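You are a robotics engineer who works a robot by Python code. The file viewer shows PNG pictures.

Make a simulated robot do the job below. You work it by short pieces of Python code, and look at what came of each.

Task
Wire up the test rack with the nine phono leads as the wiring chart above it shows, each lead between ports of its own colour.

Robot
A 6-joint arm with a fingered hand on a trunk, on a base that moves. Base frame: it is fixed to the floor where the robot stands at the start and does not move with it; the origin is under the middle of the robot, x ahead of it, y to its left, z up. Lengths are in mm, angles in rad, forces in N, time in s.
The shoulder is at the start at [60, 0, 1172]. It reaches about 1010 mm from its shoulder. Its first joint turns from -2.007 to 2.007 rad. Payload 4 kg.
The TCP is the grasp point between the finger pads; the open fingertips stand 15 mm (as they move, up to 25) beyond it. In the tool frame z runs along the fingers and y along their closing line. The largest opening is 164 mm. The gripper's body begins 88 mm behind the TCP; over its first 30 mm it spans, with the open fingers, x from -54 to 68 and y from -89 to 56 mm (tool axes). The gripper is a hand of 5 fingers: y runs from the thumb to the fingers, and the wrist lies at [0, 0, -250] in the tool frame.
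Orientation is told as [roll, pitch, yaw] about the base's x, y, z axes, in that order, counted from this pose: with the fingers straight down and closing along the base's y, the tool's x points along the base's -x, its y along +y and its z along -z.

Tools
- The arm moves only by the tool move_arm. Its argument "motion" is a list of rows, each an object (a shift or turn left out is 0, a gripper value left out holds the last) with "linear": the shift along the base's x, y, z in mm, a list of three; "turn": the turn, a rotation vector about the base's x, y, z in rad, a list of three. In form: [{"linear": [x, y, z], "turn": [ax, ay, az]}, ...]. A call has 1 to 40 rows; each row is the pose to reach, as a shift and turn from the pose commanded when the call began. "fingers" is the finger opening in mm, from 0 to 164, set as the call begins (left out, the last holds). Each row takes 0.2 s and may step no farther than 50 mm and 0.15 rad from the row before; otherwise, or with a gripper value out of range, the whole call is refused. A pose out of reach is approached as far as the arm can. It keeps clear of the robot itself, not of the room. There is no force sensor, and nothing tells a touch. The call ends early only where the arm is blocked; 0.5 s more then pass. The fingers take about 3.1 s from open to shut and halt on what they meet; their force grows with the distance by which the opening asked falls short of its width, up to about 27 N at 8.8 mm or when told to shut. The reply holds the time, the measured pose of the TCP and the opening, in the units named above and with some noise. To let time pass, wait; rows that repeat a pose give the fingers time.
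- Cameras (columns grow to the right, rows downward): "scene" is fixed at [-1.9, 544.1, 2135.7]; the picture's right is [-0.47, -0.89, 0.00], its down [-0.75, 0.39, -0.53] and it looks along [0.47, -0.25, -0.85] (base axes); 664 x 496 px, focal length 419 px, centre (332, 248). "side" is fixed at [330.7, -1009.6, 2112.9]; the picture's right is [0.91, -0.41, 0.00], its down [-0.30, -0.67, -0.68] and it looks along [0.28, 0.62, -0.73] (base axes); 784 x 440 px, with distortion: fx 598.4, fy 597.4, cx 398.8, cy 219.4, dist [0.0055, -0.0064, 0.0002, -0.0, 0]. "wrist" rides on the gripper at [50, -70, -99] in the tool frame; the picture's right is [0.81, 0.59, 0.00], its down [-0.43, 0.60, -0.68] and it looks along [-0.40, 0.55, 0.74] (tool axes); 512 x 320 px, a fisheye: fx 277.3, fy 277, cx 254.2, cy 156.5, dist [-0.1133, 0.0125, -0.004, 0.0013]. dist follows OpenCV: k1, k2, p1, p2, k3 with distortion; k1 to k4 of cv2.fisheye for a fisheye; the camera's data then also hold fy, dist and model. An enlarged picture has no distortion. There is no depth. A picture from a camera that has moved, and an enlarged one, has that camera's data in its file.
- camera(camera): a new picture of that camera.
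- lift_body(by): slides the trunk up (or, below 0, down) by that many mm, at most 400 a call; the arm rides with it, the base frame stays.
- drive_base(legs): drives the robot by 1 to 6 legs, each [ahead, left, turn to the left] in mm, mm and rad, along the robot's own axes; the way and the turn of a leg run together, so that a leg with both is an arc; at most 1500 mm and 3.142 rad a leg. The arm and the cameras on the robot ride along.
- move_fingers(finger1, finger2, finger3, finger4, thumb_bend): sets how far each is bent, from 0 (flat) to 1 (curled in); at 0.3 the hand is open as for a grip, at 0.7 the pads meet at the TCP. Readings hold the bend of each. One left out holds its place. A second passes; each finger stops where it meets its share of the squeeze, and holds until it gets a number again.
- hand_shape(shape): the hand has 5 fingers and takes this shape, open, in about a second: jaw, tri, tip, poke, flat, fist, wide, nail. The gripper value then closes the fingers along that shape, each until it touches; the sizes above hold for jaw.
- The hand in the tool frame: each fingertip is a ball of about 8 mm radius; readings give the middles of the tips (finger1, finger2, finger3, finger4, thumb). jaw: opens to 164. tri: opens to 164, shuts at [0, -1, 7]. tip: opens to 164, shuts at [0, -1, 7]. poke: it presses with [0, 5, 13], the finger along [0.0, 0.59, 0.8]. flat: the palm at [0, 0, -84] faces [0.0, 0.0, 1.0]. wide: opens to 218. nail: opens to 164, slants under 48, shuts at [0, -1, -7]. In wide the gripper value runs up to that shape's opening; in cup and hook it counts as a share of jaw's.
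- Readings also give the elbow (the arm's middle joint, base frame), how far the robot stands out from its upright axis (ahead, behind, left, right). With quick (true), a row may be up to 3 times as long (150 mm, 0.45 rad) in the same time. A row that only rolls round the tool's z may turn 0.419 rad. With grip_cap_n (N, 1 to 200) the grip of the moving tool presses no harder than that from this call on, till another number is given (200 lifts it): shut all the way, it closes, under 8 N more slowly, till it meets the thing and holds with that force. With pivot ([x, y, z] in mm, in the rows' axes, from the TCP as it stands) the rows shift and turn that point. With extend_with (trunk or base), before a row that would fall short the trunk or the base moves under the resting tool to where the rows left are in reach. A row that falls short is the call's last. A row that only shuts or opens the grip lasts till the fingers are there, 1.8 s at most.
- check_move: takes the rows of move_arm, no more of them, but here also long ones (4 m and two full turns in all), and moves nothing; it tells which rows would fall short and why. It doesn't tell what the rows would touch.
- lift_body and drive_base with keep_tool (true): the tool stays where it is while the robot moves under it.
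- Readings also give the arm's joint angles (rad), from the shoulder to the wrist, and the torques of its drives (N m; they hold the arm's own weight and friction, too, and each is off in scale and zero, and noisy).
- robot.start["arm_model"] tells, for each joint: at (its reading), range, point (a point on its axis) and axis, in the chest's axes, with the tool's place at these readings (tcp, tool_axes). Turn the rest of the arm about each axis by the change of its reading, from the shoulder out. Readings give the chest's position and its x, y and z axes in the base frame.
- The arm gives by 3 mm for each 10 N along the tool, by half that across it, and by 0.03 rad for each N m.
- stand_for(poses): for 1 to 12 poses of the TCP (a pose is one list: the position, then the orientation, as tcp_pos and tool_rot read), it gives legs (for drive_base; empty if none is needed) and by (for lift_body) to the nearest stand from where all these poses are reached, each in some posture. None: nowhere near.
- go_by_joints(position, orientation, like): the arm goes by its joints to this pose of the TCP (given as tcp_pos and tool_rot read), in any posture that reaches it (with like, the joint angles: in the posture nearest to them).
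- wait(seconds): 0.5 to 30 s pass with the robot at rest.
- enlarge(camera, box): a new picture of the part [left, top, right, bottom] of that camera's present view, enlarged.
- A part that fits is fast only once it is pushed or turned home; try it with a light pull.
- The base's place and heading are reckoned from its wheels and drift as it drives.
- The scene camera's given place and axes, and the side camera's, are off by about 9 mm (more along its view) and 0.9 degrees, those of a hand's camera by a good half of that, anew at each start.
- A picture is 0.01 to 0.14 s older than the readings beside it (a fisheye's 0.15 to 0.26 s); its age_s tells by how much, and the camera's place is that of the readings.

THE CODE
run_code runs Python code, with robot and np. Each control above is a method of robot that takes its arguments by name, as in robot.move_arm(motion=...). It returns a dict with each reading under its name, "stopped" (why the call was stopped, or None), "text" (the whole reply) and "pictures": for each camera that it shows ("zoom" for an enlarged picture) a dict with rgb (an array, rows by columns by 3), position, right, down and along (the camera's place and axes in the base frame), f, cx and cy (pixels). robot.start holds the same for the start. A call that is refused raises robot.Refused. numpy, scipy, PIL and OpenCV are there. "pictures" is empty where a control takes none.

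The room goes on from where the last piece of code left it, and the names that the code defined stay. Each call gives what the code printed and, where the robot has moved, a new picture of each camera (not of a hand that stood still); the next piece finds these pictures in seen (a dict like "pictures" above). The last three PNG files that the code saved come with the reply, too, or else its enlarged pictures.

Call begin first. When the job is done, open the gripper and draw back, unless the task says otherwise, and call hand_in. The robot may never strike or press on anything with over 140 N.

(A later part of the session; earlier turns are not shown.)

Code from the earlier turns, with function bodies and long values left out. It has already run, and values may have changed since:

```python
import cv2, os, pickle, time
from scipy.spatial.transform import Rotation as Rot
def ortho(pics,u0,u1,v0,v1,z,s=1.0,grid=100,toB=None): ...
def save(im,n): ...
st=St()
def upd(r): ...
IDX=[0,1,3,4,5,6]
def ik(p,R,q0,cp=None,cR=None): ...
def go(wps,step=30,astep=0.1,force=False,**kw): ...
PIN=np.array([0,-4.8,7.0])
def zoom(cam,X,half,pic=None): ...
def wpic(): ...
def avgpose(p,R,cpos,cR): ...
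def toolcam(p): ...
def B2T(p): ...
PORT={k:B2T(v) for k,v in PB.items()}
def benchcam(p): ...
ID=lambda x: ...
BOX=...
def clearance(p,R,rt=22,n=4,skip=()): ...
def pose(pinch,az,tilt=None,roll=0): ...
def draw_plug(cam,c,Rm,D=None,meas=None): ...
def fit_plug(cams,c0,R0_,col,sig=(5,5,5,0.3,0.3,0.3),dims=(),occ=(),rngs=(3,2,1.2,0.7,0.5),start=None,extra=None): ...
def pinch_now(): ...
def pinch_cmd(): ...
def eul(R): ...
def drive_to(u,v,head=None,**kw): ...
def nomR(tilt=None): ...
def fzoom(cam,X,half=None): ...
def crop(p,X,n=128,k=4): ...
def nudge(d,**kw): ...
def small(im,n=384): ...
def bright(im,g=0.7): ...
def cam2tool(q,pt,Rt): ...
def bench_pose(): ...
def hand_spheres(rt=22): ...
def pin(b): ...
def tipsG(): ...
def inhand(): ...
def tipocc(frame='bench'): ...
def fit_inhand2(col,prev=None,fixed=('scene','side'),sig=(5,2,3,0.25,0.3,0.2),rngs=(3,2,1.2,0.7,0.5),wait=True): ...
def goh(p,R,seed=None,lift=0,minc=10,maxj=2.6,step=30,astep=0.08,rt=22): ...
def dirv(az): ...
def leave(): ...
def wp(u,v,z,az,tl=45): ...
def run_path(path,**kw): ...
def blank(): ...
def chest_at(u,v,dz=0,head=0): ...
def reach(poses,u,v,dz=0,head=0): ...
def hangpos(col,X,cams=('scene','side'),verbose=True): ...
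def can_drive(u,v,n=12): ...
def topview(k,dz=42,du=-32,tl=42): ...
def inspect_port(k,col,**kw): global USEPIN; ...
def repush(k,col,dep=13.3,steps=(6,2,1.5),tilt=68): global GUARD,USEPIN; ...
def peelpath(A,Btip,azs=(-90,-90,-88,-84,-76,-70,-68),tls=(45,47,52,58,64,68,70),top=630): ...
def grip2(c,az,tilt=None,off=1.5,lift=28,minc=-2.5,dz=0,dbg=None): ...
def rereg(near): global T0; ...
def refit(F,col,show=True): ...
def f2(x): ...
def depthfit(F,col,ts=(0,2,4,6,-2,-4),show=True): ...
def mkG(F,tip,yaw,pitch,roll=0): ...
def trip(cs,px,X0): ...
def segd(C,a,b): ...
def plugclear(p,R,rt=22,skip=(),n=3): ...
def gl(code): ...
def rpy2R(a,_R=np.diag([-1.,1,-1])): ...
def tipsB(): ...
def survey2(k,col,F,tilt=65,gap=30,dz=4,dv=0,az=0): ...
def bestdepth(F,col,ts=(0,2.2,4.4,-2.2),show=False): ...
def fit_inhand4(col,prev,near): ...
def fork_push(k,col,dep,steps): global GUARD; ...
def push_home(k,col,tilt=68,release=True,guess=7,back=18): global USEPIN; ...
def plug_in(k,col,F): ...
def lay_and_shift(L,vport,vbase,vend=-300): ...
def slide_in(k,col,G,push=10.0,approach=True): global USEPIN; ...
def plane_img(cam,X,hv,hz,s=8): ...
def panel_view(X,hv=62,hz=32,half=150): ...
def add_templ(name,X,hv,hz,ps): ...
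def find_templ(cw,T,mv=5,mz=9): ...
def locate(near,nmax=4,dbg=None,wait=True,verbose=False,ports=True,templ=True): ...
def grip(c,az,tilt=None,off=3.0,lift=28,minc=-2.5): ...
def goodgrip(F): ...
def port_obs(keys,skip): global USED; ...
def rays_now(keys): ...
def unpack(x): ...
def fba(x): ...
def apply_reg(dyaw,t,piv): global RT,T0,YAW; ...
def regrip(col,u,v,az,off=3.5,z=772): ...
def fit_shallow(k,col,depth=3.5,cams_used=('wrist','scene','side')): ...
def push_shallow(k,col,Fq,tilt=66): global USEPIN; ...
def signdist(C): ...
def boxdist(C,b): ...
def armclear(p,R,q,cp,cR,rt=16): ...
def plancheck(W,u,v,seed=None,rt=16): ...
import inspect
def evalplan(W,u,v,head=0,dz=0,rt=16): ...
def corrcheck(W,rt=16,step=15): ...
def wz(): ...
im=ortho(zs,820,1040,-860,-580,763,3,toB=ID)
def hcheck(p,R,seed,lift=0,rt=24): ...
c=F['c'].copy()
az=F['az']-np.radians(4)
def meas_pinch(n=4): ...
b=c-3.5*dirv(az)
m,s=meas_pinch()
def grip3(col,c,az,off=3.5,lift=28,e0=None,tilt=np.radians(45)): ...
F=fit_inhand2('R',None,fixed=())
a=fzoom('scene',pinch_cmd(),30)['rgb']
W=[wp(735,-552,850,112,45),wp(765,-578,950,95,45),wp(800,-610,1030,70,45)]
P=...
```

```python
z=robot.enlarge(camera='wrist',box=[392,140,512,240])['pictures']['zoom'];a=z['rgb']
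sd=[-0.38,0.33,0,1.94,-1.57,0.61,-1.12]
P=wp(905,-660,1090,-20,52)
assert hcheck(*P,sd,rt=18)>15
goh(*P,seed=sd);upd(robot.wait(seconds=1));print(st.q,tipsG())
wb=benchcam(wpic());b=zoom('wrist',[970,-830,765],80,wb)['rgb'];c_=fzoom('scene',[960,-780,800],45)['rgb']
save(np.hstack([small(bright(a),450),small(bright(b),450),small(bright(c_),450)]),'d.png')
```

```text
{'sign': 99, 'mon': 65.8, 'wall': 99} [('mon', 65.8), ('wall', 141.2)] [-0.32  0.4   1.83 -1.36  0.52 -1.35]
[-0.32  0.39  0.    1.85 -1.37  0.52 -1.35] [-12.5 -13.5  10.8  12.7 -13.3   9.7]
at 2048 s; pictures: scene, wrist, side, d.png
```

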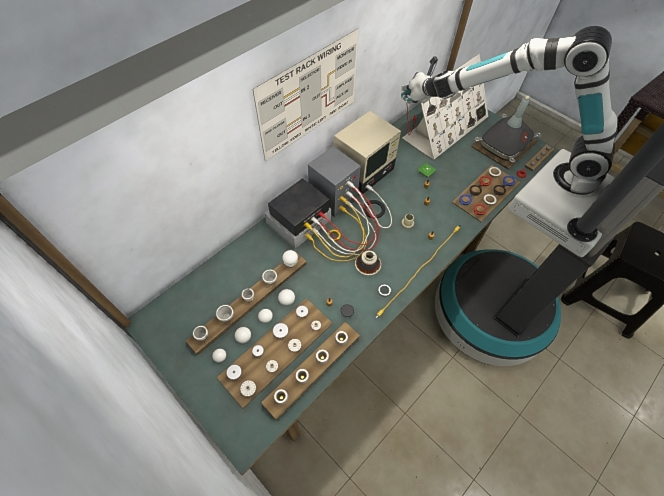

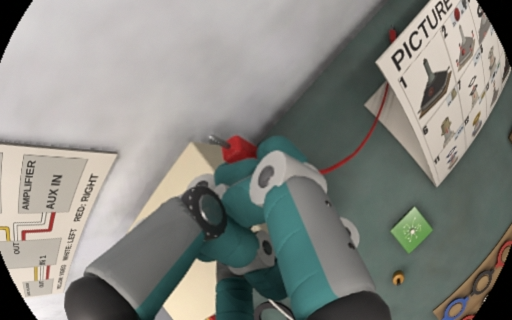

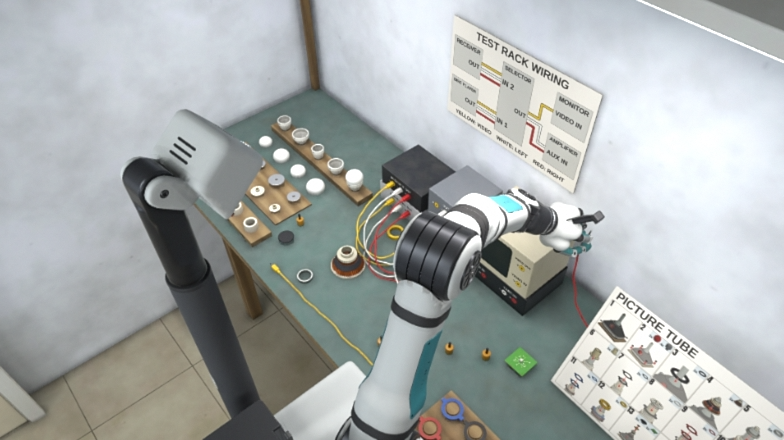

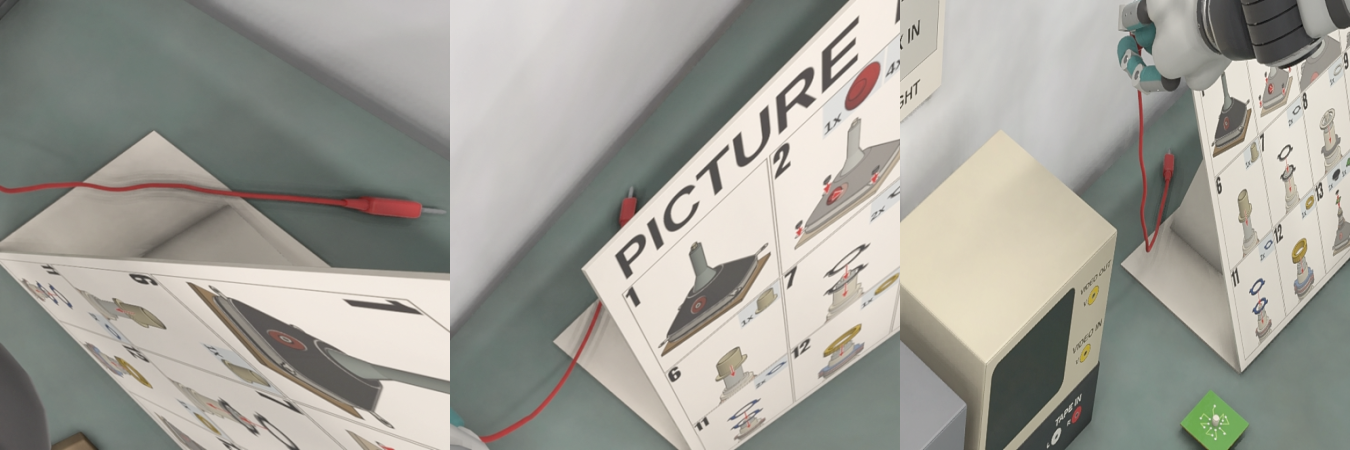

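```python
W=[wp(985,-690,1140,-22,58),wp(992,-690,1200,-24,62)]
assert corrcheck(W,18)>12
go(W,step=12);upd(robot.wait(seconds=0.5));a=fzoom('scene',[960,-780,820],45)['rgb']
go([wp(992,-688,1245,-25,65)],step=7);upd(robot.wait(seconds=0.5));b=fzoom('scene',[960,-780,820],45)['rgb']
print(tipsG());save(np.hstack([small(bright(a),450),small(bright(b),450)]),'d.png')
```

```text
{'sign': 99, 'mon': 99, 'wall': 51.9} ('', 99) 0.73 [-0.27  0.47  1.53 -1.32  0.62 -1.5 ]
[-12.5 -13.5  10.8  12.7 -13.3   9.7]
at 2054 s; pictures: scene, wrist, side, d.png
```

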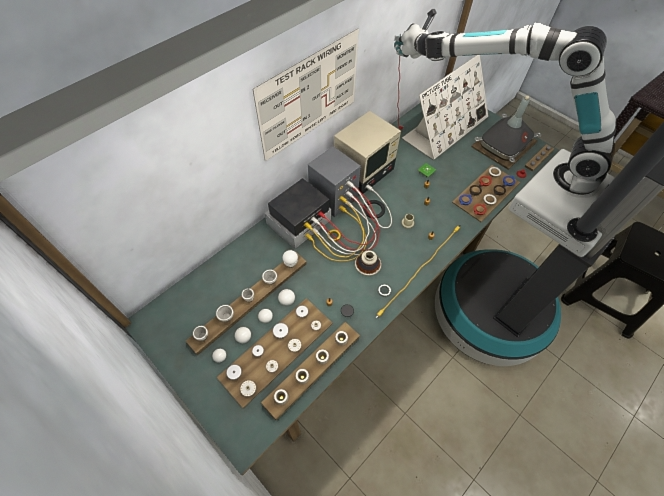

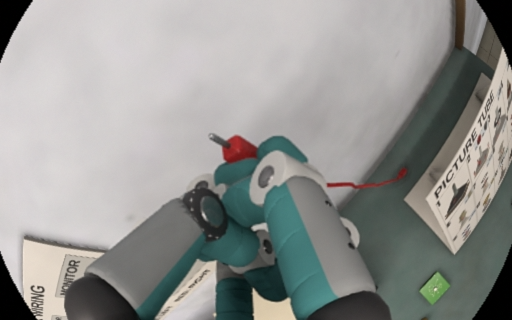

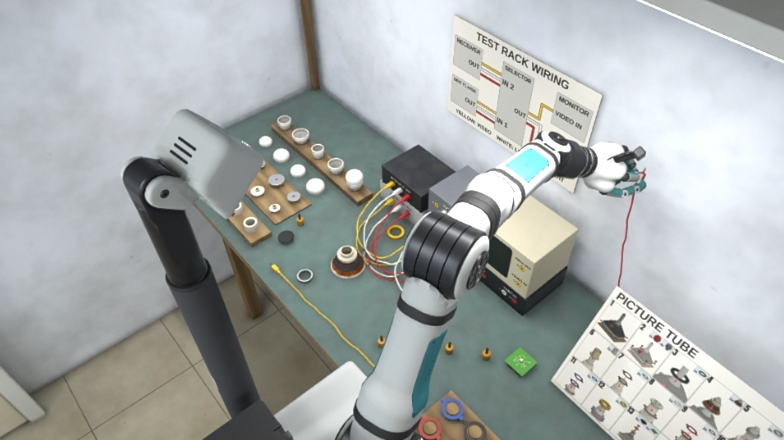

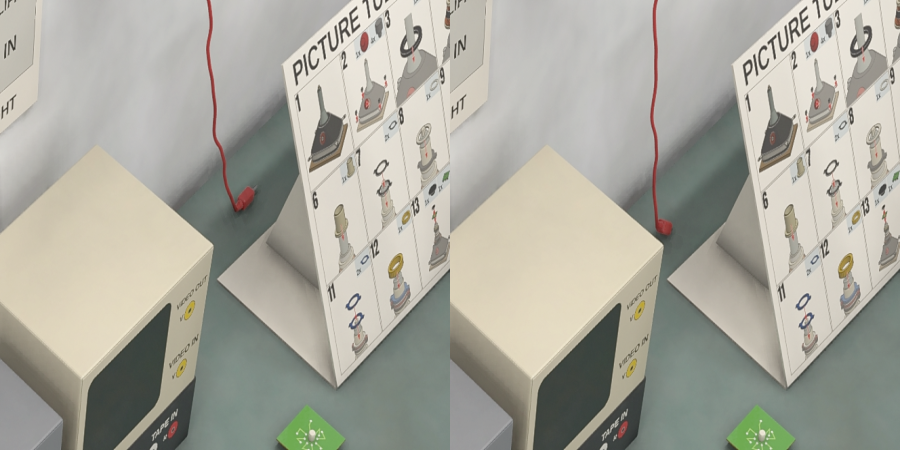

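```python
go([wp(992,-685,1275,-26,67),wp(985,-683,1320,-28,68)],step=7);upd(robot.wait(seconds=2))
W=[wp(880,-675,1330,-28,68),wp(856,-655,1330,-28,68),wp(850,-560,1330,-28,68)]
corrcheck(W,18)
go(W,step=9);upd(robot.wait(seconds=2))
X,im=hangpos('R',[805,-540,855]);save(im,'d.png');print(tipsG(),can_drive(52,-545))
```

```text
{'sign': 99, 'mon': 99, 'wall': 71.7} ('', 99) 0.34 [-0.64  0.2   1.63 -1.27  1.07 -1.47]
Traceback (most recent call last):
  File "code257", line 5, in <module>
    X,im=hangpos('R',[805,-540,855]);save(im,'d.png');print(tipsG(),can_drive(52,-545))
         ~~~~~~~^^^^^^^^^^^^^^^^^^^^
  File "code112", line 8, in hangpos
    uv=proj(c_,np.array([X,X+[0,0,1.]]));d=np.linalg.norm(np.array(c_['position'])-X);ppm=c_['f']/d
               ~~~~~~~~^^^^^^^^^^^^^^^^
ValueError: setting an array element with a sequence. The requested array has an inhomogeneous shape after 1 dimensions. The detected shape was (2,) + inhomogeneous part.
at 2070 s; pictures: scene, wrist, side, 4644_zoom.png
```

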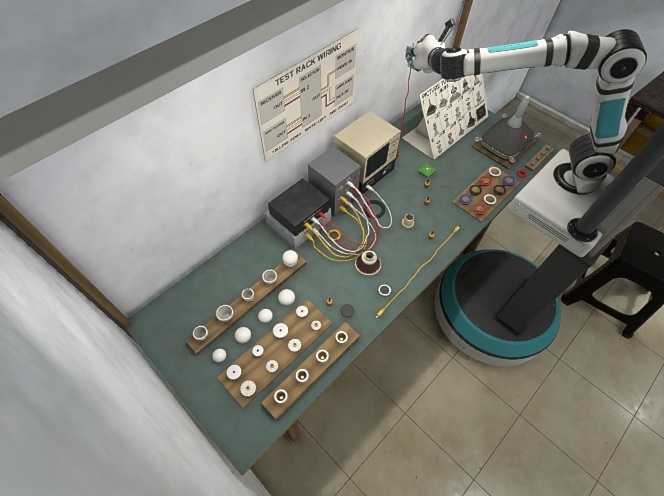

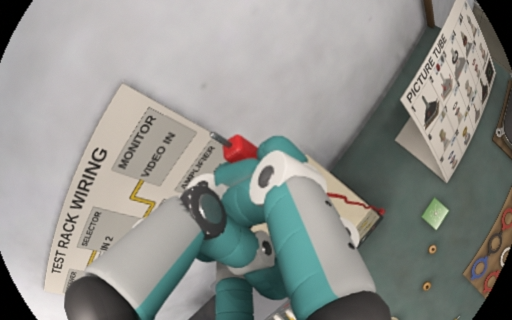

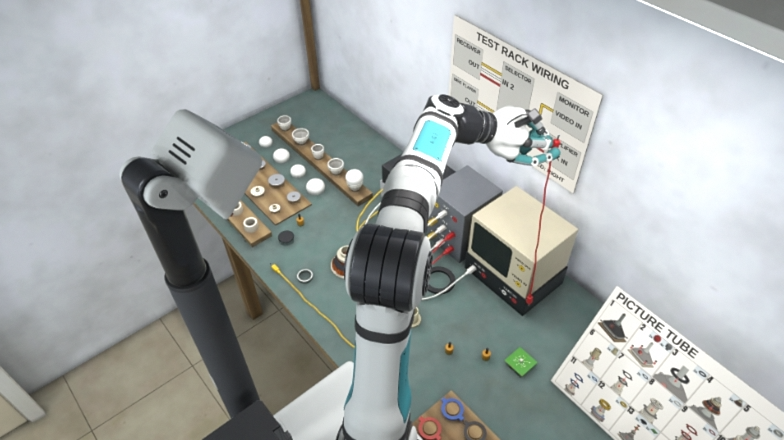

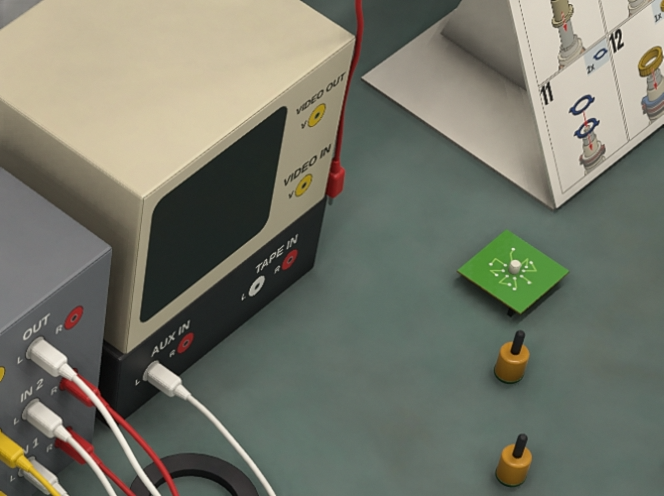

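```python
go([wp(815,-565,1330,-28,68)],step=8);upd(robot.wait(seconds=2))
X,im=hangpos('R',np.array([800,-565,855.]));save(im,'d.png');print(tipsG(),can_drive(52,-545),X-pinch_cmd())
```

```text
hanging plug [ 823.2 -580.1  846.1] res 0.8
[-12.5 -13.5  10.8  12.7 -13.3   9.7] (array([-0.18,  0.19,  0.  ,  1.65, -1.28,  0.64, -1.64]), 0.36, 0.0) [   8.22  -15.05 -483.94]
at 2073 s; pictures: scene, wrist, side, d.png
```

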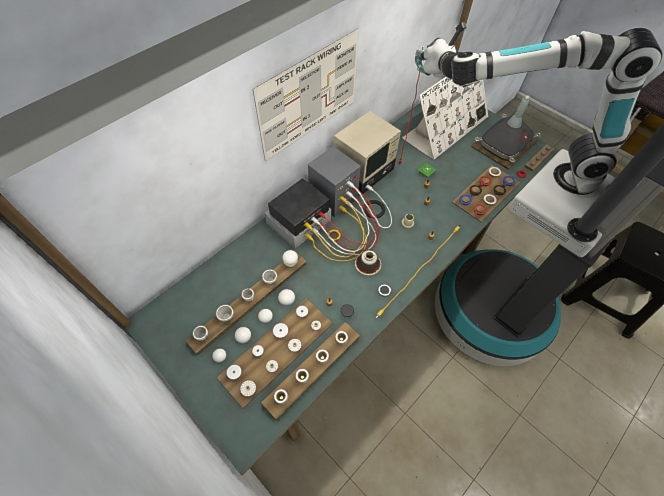

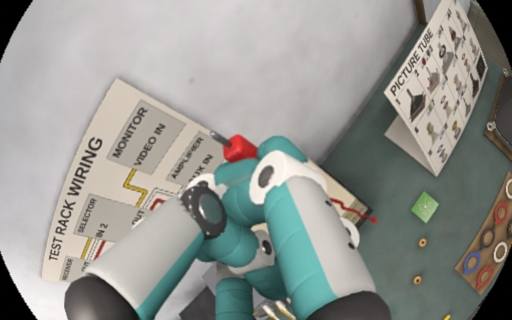

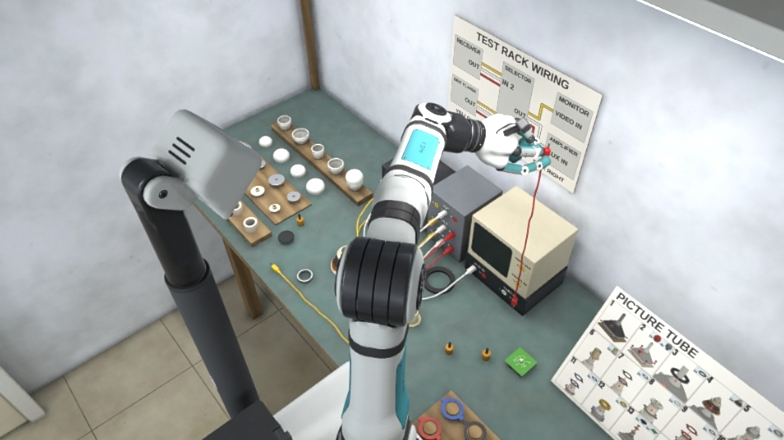

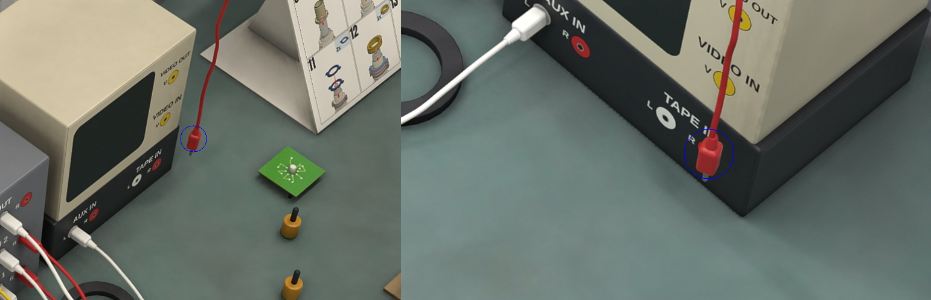

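```python
go([wp(785,-535,1330,-28,68)],step=8)
print(can_drive(52,-545))
drive_to(52,-545,keep_tool=True);upd(robot.wait(seconds=4));print(pinch_cmd(),st.q,tipsG())
X,im=hangpos('R',pinch_cmd()+[0,-10,-484]);print(X-pinch_cmd())
a=fzoom('scene',pinch_cmd()+[0,0,-30],41)['rgb'];b=fzoom('side',pinch_cmd()+[0,0,-30],40)['rgb']
save(np.hstack([small(bright(a),400),small(bright(b),400)]),'a.png');save(im,'d.png')
```

```text
(array([-0.25,  0.13,  0.  ,  1.73, -1.31,  0.7 , -1.58]), 0.28, 0.0)
base [  53.51 -551.25    0.35] -0.001
[ 784.28 -540.69 1330.3 ] [-0.26  0.12  0.    1.73 -1.3   0.71 -1.59] [-12.5 -13.5  10.8  12.7 -13.3   9.7]
hanging plug [ 785.5 -547.1  844. ] res 0.3
[   1.17   -6.41 -486.26]
at 2085 s; pictures: scene, wrist, side, a.png, d.png
```

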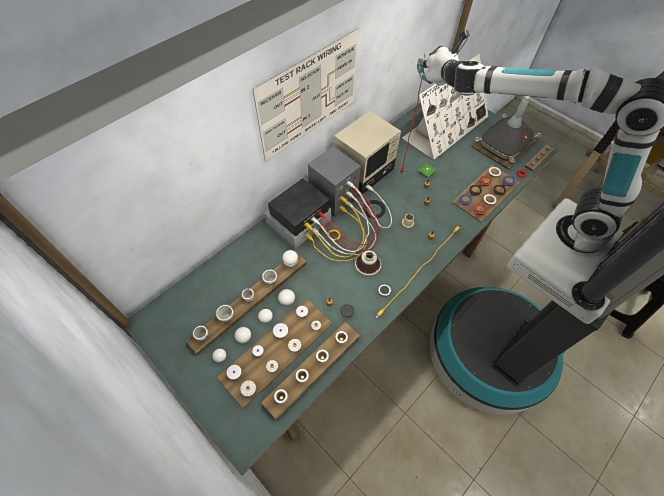

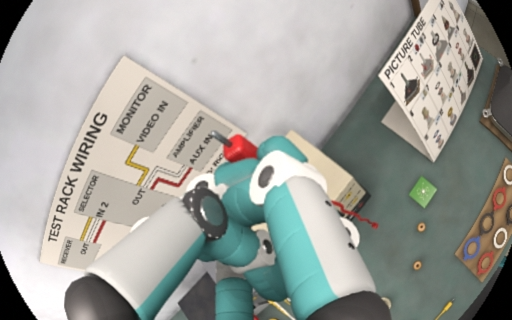

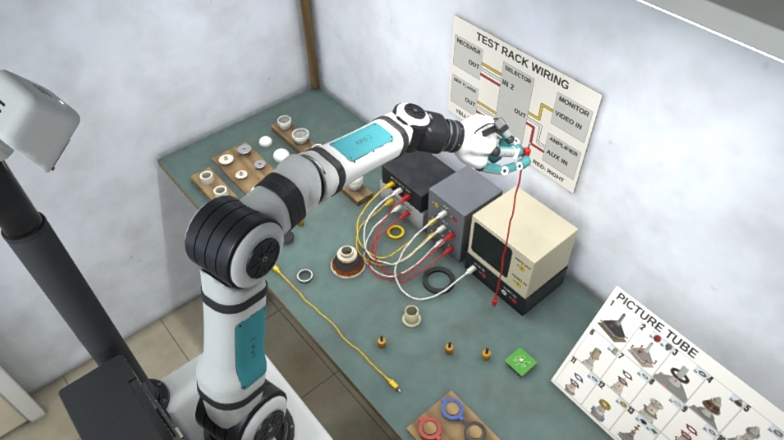

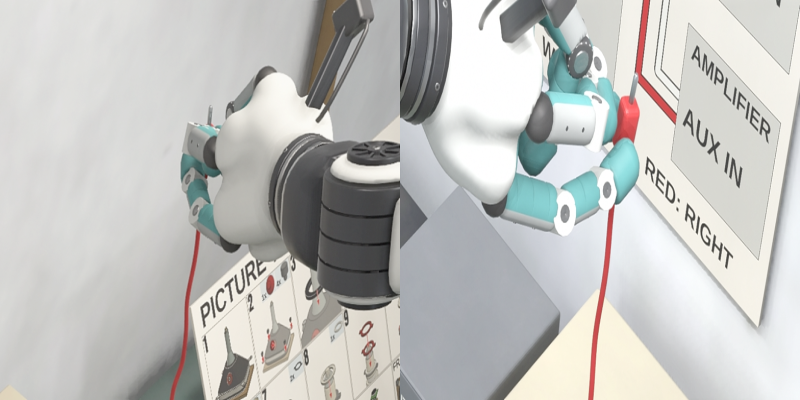

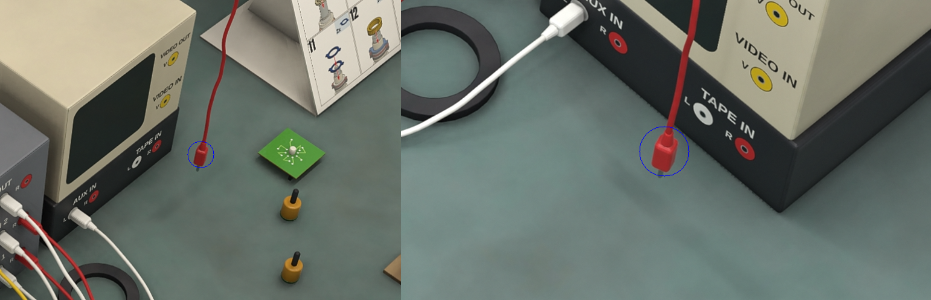

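```python
pt,Rt=bench_pose();Rn=nomR();mid=0.5*(st.tips[1]+st.tips[2])
tc=toolcam(inhand());X=pt+Rt@mid+[0,0,10];cams=[tc]+[cam2tool(crop(fzoom(k,X),X,128,4),pt,Rt) for k in ('side',)]
S=hand_spheres(20);occ=tipocc('tool')+[(st.tips[2],10)]
best=None
for pit in (-0.6,-0.9,-1.2):
    R1=Rn@Rot.from_rotvec([0,pit,0]).as_matrix();c0=mid+R1@np.array([6,0,-1.])
    G=fit_plug(cams[:1],c0,R1,'R',sig=(5,2,3,0.25,0.3,0.2),occ=occ,rngs=(3,2,1.2,0.7,0.5))
    print(pit,eul(Rn.T@G['R']),G['R'].T@(G['c']-mid),G['good'])
    if best is None or G['good']>best['good']: best=G
G=best;save(np.hstack([bright(draw_plug(c_,G['c'],G['R'])) for c_ in cams]),'d.png')
```

```text
-0.6 [  7.81 -53.81  -4.27] [ 4.02 -0.69 -6.04] 35
-0.9 [  7.83 -53.7   -4.04] [ 4.01 -0.73 -6.02] 33
-1.2 [  7.68 -54.02  -0.22] [ 4.88 -1.81 -4.77] 32
at 2085 s; pictures: d.png
```

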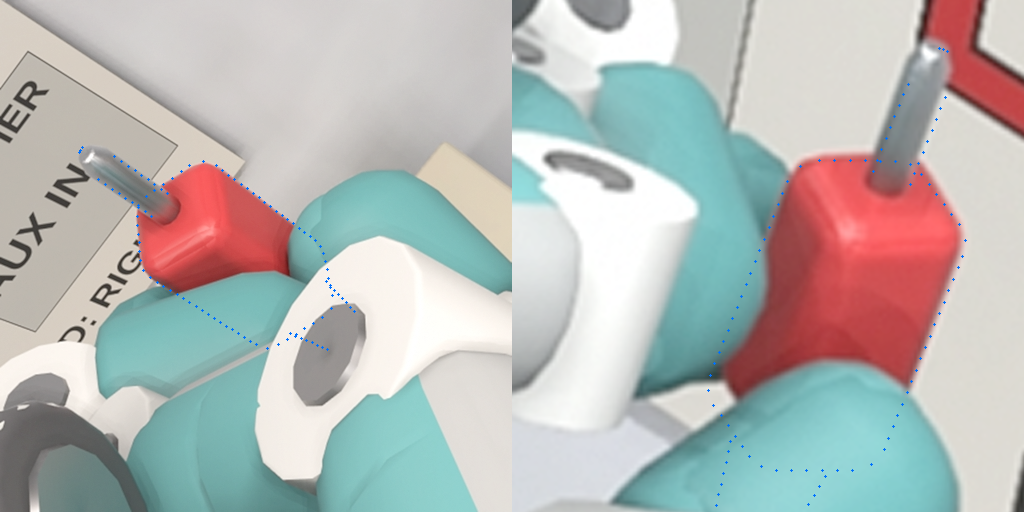

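```python
LR2=[wp(795,-542,1290,-28,68),wp(791,-540,1268,-28,68),wp(754,-520,1258,-28,66),wp(729,-505,1240,-28,63),wp(700,-485,1205,-27,58),wp(690,-468,1165,-26,52),wp(700,-460,1120,-25,45)]
LR3=[wp(760,-455,1070,-23,35),wp(850,-465,1035,-20,25),wp(915,-475,1015,-20,15)]
corrcheck(LR2+LR3,18)
go(LR2[:1],step=10);upd(robot.wait(seconds=2));go(LR2[1:2],step=6);go(LR2[2:4],step=10);upd(robot.wait(seconds=0.5))
a=fzoom('scene',[760,-520,790],45)['rgb']
go(LR2[4:],step=14);upd(robot.wait(seconds=0.5))
b=fzoom('scene',[760,-520,790],55)['rgb'];print(tipsG());save(np.hstack([small(bright(a),450),small(bright(b),450)]),'d.png')
```

```text
Traceback (most recent call last):
  File "code261", line 3, in <module>
    corrcheck(LR2+LR3,18)
    ~~~~~~~~~^^^^^^^^^^^^
  File "code235", line 4, in corrcheck
    q,e,m=ik(p,R,q);assert e<0.01;mm=min(mm,m);a=armclear(p,R,q,st.cp,st.cR,rt)
                           ^^^^^^
AssertionError
at 2085 s; pictures: none, as the robot has not moved
```

```python
q=st.q.copy()
for p,R in LR2+LR3+[wp(915,-475,985,-20,15),wp(915,-475,985,-20,45)]:
    q,e,m=ik(p,R,q);print(B2T(p+R@PIN).round(),q[IDX].round(2),round(e,3),round(m,2))
for bu in (100,140,170):
    print(bu,evalplan([wp(915,-475,1015,-20,15),wp(915,-475,985,-20,15),wp(915,-475,985,-20,45)],bu,-551))
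```

```text
[ 795. -542. 1290.] [-0.25  0.18  1.76 -1.41  0.68 -1.45] 0.0 0.49
[ 791. -540. 1268.] [-0.25  0.19  1.81 -1.47  0.68 -1.36] 0.0 0.5
[ 754. -520. 1258.] [-0.31  0.12  1.9  -1.43  0.72 -1.36] 0.0 0.43
[ 729. -505. 1240.] [-0.35  0.08  1.95 -1.37  0.74 -1.38] 0.0 0.4
[ 700. -485. 1205.] [-0.39  0.06  2.02 -1.29  0.73 -1.4 ] 0.0 0.38
[ 690. -468. 1165.] [-0.4   0.1   2.03 -1.18  0.7  -1.45] 0.0 0.42
[ 700. -460. 1120.] [-0.36  0.2   1.97 -1.03  0.63 -1.58] 0.0 0.51
[ 760. -455. 1070.] [-0.28  0.43  1.71 -0.68  0.61 -1.98] 0.0 0.75
[ 850. -465. 1035.] [-0.18  0.77  1.21 -0.3   0.81 -2.44] 0.0 0.56
[ 915. -475. 1015.] [-0.13  1.34  0.21 -0.12  1.35 -2.66] 0.018 0.06
[ 915. -475.  985.] [-0.13  1.37  0.21 -0.12  1.32 -2.65] 0.008 0.09
[ 915. -475.  985.] [-0.21  0.88  1.27 -0.95  0.48 -1.83] 0.0 0.94
100 [{'q0': array([-0.13,  0.98,  0.86, -0.14,  1.08, -2.61]), 'q1': array([-0.22,  0.76,  1.49, -1.13,  0.44, -1.62]), 'm': 0.34, 'e': 0.0, 's6': 0.44, 'jump': 0.99, 'sign': 99, 'mon': 2.7, 'wall': 86.7}]
140 [{'q0': array([-0.14,  0.82,  1.13, -0.15,  0.96, -2.58]), 'q1': array([-0.24,  0.67,  1.65, -1.27,  0.42, -1.45]), 'm': 0.42, 'e': 0.0, 's6': 0.42, 'jump': 1.12, 'sign': 99, 'mon': 2.7, 'wall': 86.7}]
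170 [{'q0': array([-0.15,  0.73,  1.29, -0.16,  0.9 , -2.56]), 'q1': array([-0.25,  0.6 ,  1.76, -1.37,  0.42, -1.33]), 'm': 0.44, 'e': 0.0, 's6': 0.42, 'jump': 1.22, 'sign': 99, 'mon': 2.7, 'wall': 86.7}]
at 2085 s; pictures: none, as the robot has not moved
```

```python
corrcheck(LR2,18)
go(LR2[:1],step=10);upd(robot.wait(seconds=2));go(LR2[1:2],step=6);go(LR2[2:4],step=10);upd(robot.wait(seconds=0.5))
a=fzoom('scene',[760,-520,790],45)['rgb']
go(LR2[4:],step=14);upd(robot.wait(seconds=0.5))
b=fzoom('scene',[760,-520,790],55)['rgb'];print(tipsG());save(np.hstack([small(bright(a),450),small(bright(b),450)]),'d.png')
```

```text
{'sign': 99, 'mon': 99, 'wall': 99} ('', 99) 0.38 [-0.36  0.2   1.97 -1.03  0.63 -1.58]
[-12.5 -13.5  10.8  12.7 -13.3   9.7]
at 2096 s; pictures: scene, wrist, side, d.png
```

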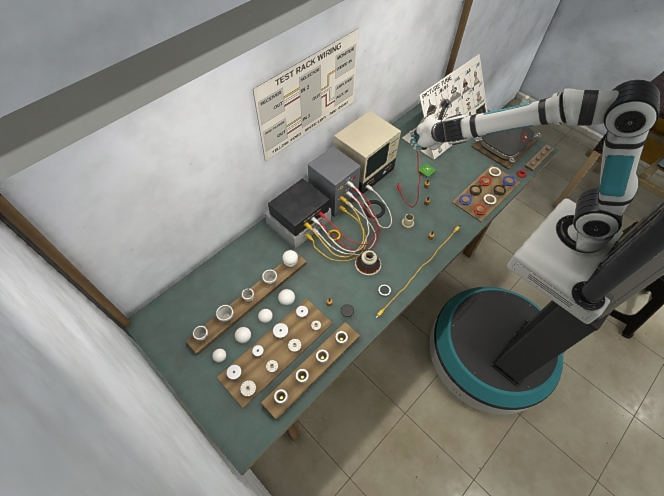

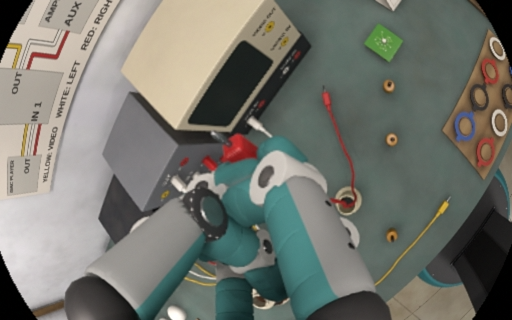

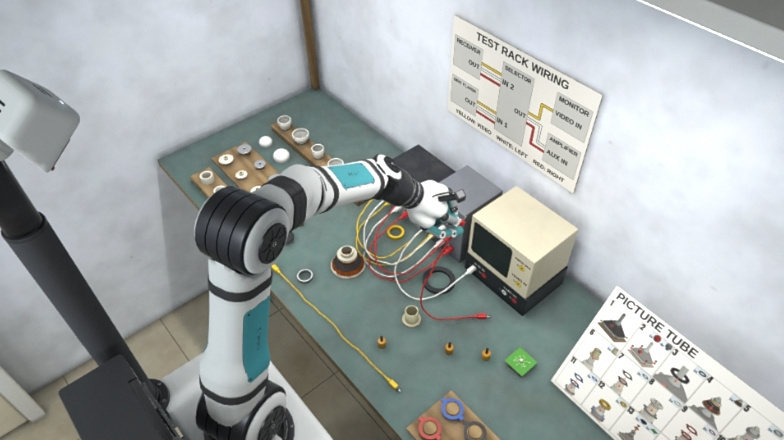

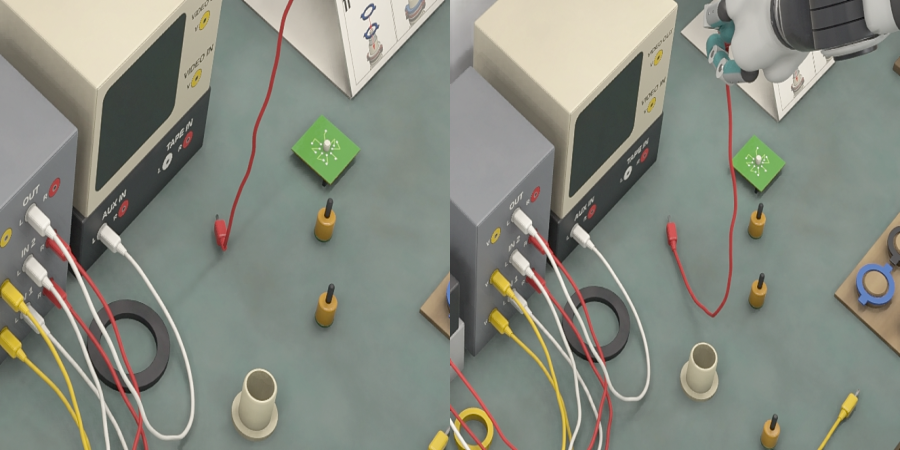

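```python
go([wp(770,-462,1070,-23,40)],step=14);print(can_drive(125,-551))
drive_to(125,-551,keep_tool=True);upd(robot.wait(seconds=0.6))
print(rereg(PORT['vin']))
wb=benchcam(wpic());z=benchcam(zoom('wrist',[855,-540,960],70,wb))
im=plane_img(z,np.array([854.9,-550,950.]),60,40,8)
for zz in (965,970,975,980,985): 
    y=int(round((950-zz)*8+(im.shape[0]-1)/2));cv2.line(im,(0,y),(60,y),(255,0,0),1);cv2.putText(im,str(zz),(62,y+4),0,0.4,(255,0,0))
save(im,'d.png')
z2=fzoom('scene',[940,-485,975],45);z3=fzoom('side',[940,-485,975],60)
save(np.hstack([ortho([zz_],830,1070,-620,-350,975,2,toB=ID) for zz_ in (z2,z3,benchcam(zoom('wrist',[940,-485,975],150,wb)))]),'a.png')
```

```text
(array([-0.33,  0.27,  0.  ,  1.98, -0.97,  0.55, -1.65]), 0.58, 0.0)
base [ 127.02 -552.52    0.35] 0.002
(array([0., 0., 0.]), 0)
at 2101 s; pictures: scene, wrist, side, d.png, a.png
```

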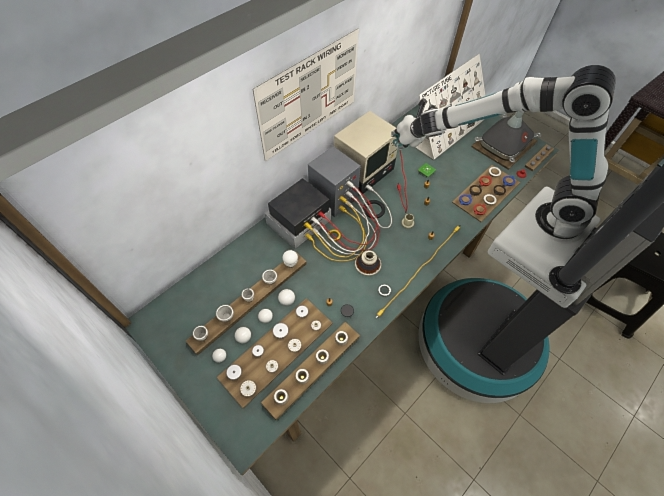

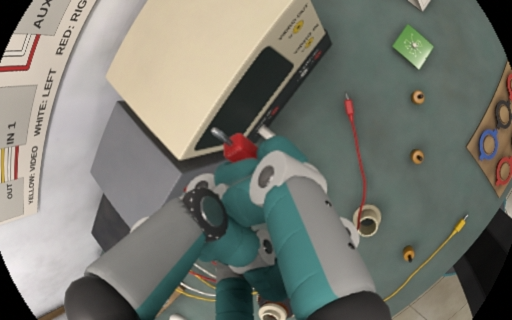

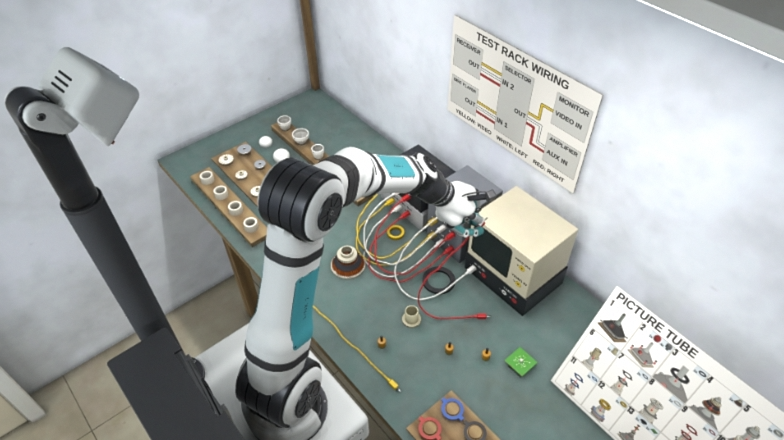

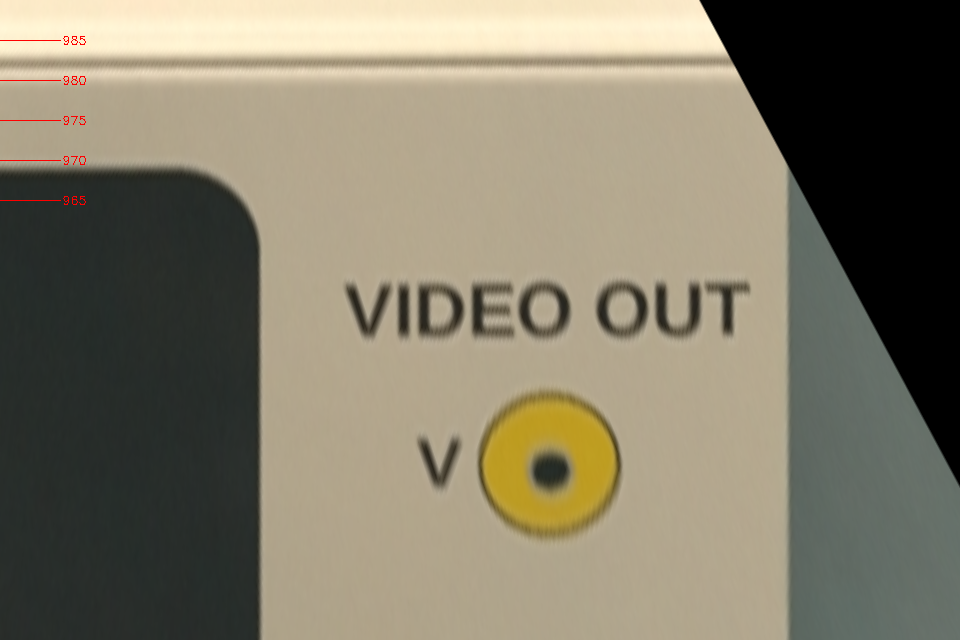

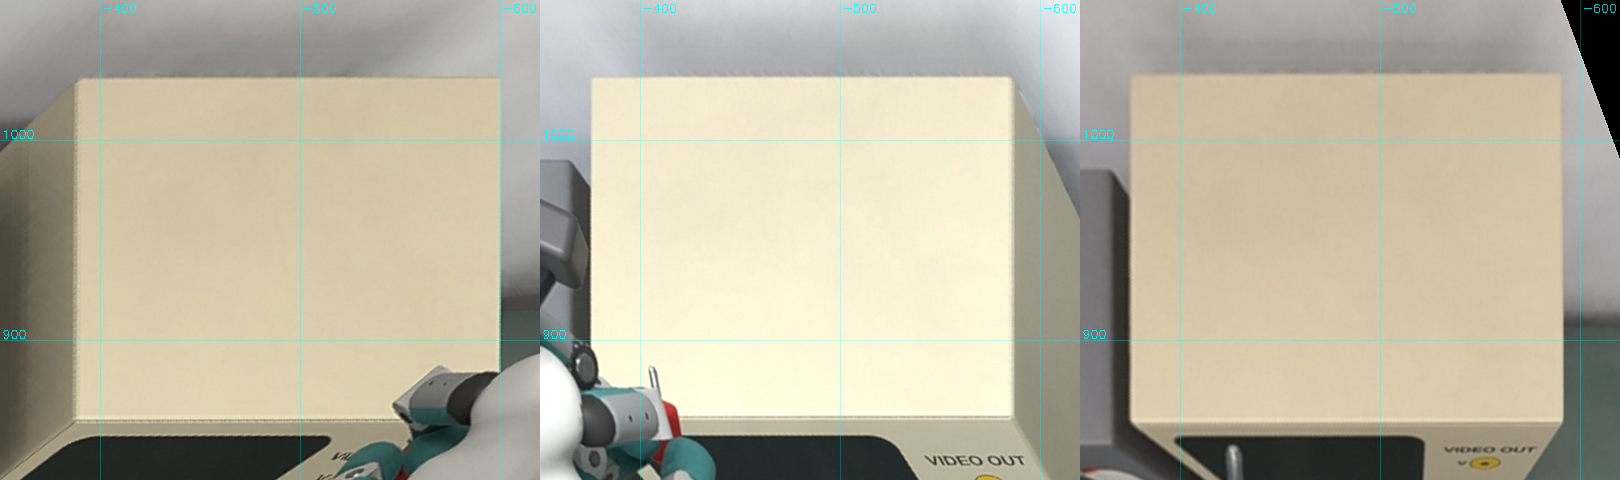

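```python
print(PORT['vout'],PORT['vin'])
BOX['mon']=(855,1032,-593,-377,983)
W=[wp(850,-468,1050,-21,30),wp(935,-485,1040,-20,16),wp(945,-488,1015,-20,14)]
corrcheck(W,18)
go(W,step=14);upd(robot.wait(seconds=0.6))
a=fzoom('scene',pinch_cmd()+[-20,0,-10],36)['rgb'];b=fzoom('side',pinch_cmd()+[-20,0,-10],40)['rgb']
save(np.hstack([small(a,450),small(b,450),small(inhand()['rgb'],450)]),'d.png');print(tipsB(),pinch_now())
```

```text
[ 854.95 -558.4   935.33] [ 854.95 -558.57  870.31]
{'sign': 99, 'mon': 24.2, 'wall': 54.5} ('', 99) 0.31 [-0.11  1.    0.82 -0.12  1.11 -2.64]
[[ 946.96 -500.81 1013.61]
 [ 955.66 -477.16 1012.5 ]] [ 946.57 -487.58 1015.1 ]
at 2106 s; pictures: scene, wrist, side, d.png
```

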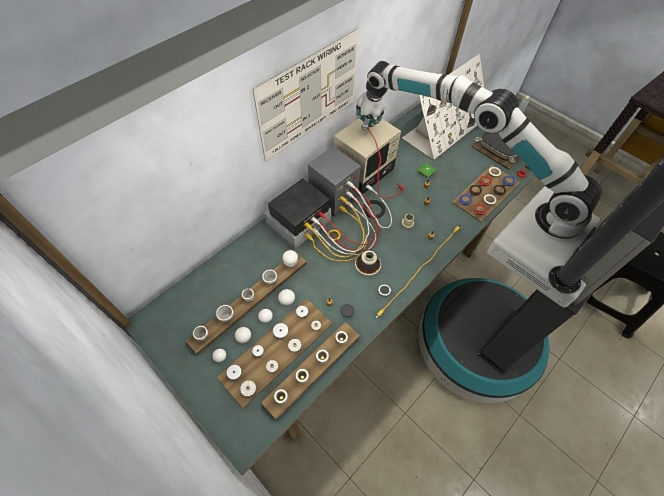

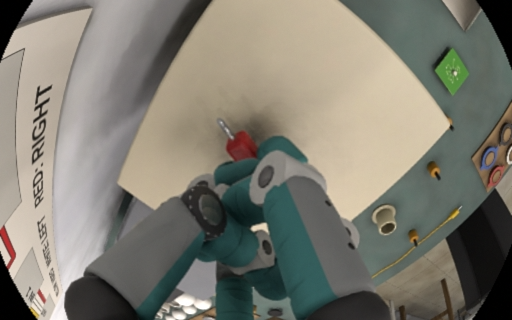

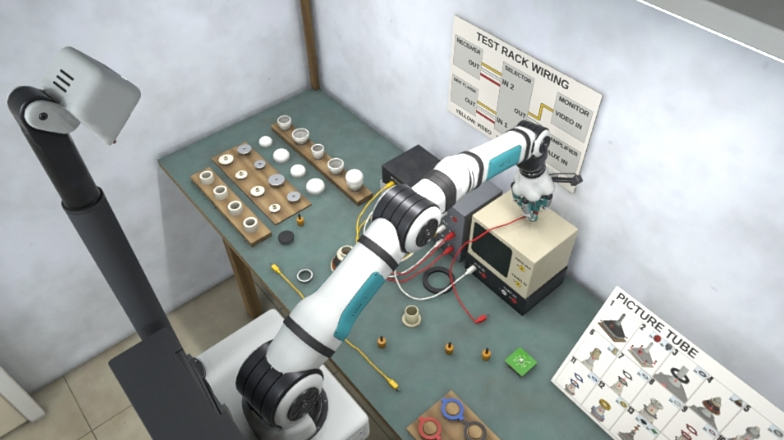

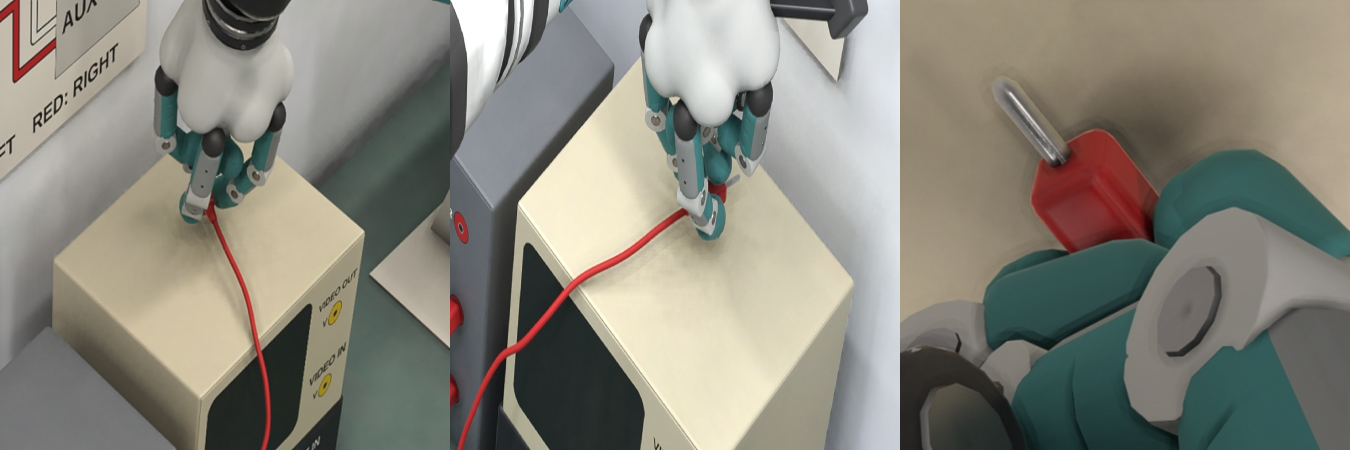

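```python
def fitany(col,pits=(0,-0.3,-0.6,-0.9)):
    Rn=nomR();mid=0.5*(st.tips[1]+st.tips[2]);tc=toolcam(inhand());occ=tipocc('tool')+[(st.tips[2],10)];best=None
    for pit in pits:
        R1=Rn@Rot.from_rotvec([0,pit,0]).as_matrix();c0=mid+R1@np.array([6,0,-2.])
        G=fit_plug([tc],c0,R1,col,sig=(5,2,3,0.25,0.3,0.2),occ=occ,rngs=(3,2,1.2,0.7,0.5))
        if best is None or G['good']>best['good']: best=G
    G=best;G['img']=bright(draw_plug(tc,G['c'],G['R']));G['tip']=G['c']+G['R']@[25.4,0,0]
    print('ypr',eul(Rn.T@G['R']),'centre',G['R'].T@(G['c']-mid),G['good']);return G
G=fitany('R');a=G['img']
W=[wp(948,-489,1003,-20,20),wp(951,-490,1000,-20,32),wp(954,-491,998,-20,47)]
corrcheck(W,18)
go(W,step=8,astep=0.06);upd(robot.wait(seconds=0.6));G=fitany('R');print(tipsB(),tipsG())
b=fzoom('side',pinch_cmd()+[-10,0,-5],36)['rgb']
save(np.hstack([small(a,450),small(G['img'],450),small(b,450)]),'d.png')
```

```text
ypr [  2.55 -34.32   3.51] centre [ 6.18 -2.67 -2.6 ] 37
{'sign': 99, 'mon': 8.6, 'wall': 57.8} ('sel', 96.3) 0.38 [-0.2   0.75  1.48 -1.19  0.43 -1.59]
ypr [-23.44 -30.53  38.13] centre [ 6.15 -3.95 -4.7 ] 15
[[ 962.   -508.53 1005.88]
 [ 971.54 -483.16 1009.09]] [-12.    0.4   8.4  15.1  -2.2  10.4]
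at 2109 s; pictures: scene, wrist, side, d.png
```

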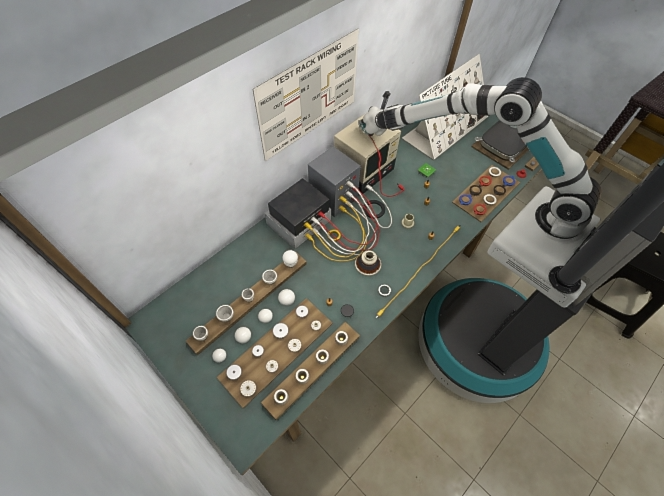

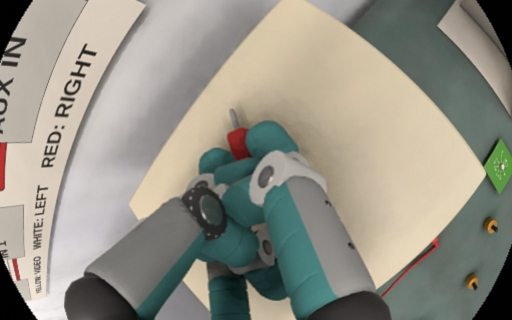

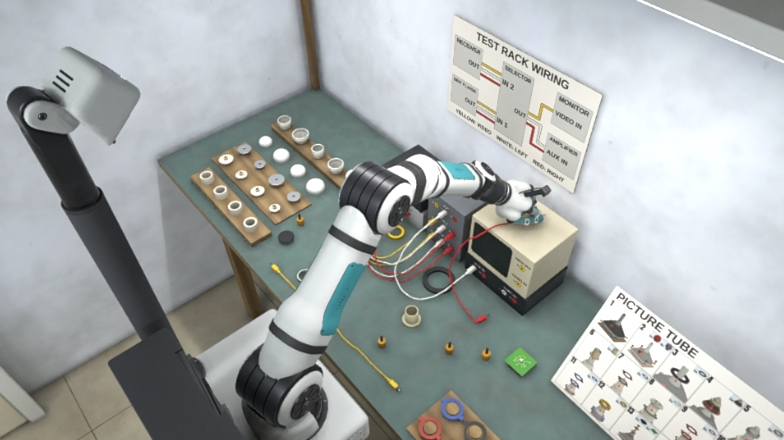

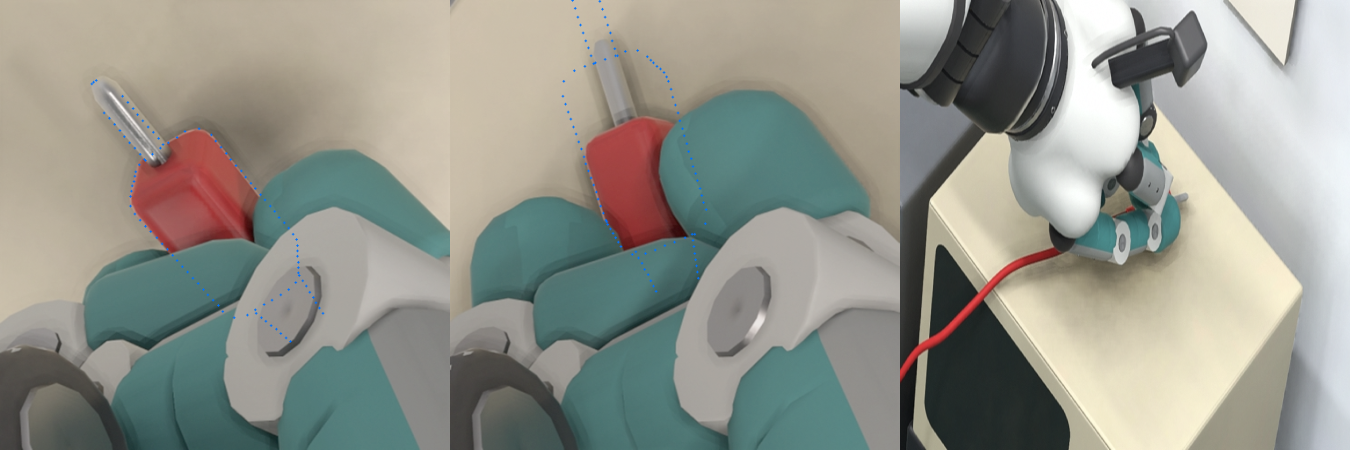

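```python
print(st.r['joint torques'],st.r['bend'],pinch_now()-pinch_cmd())
nudge([0,0,6],step=3);upd(robot.wait(seconds=0.5));print(tipsG(),tipsB(),st.r['bend'],pinch_now()-pinch_cmd());a=inhand()['rgb']
nudge([0,0,5],step=3);upd(robot.wait(seconds=0.5));print(tipsG(),tipsB(),st.r['bend'],pinch_now()-pinch_cmd());c_=inhand()['rgb']
b=fzoom('side',pinch_cmd()+[-10,0,-5],36)['rgb']
save(np.hstack([small(a,450),small(c_,450),small(b,450)]),'d.png')
```

```text
[-0.12, -25.13, 0.38, -10.17, -0.37, -0.03, -0.05] [0.95, 0.67, 0.68, 0.83, 1.0] [ 0.65  0.54 -1.24]
[-12.    0.4   8.4  15.1  -2.2  10.4] [[ 961.99 -509.63 1011.41]
 [ 971.5  -484.24 1014.63]] [0.95, 0.67, 0.68, 0.83, 1.0] [ 0.47 -0.03 -1.74]
[-12.    0.4   8.4  15.1  -2.2  10.4] [[ 962.25 -509.34 1016.71]
 [ 971.81 -483.97 1019.91]] [0.95, 0.67, 0.68, 0.83, 1.0] [-0.1  -0.16 -1.04]
at 2112 s; pictures: scene, wrist, side, d.png
```

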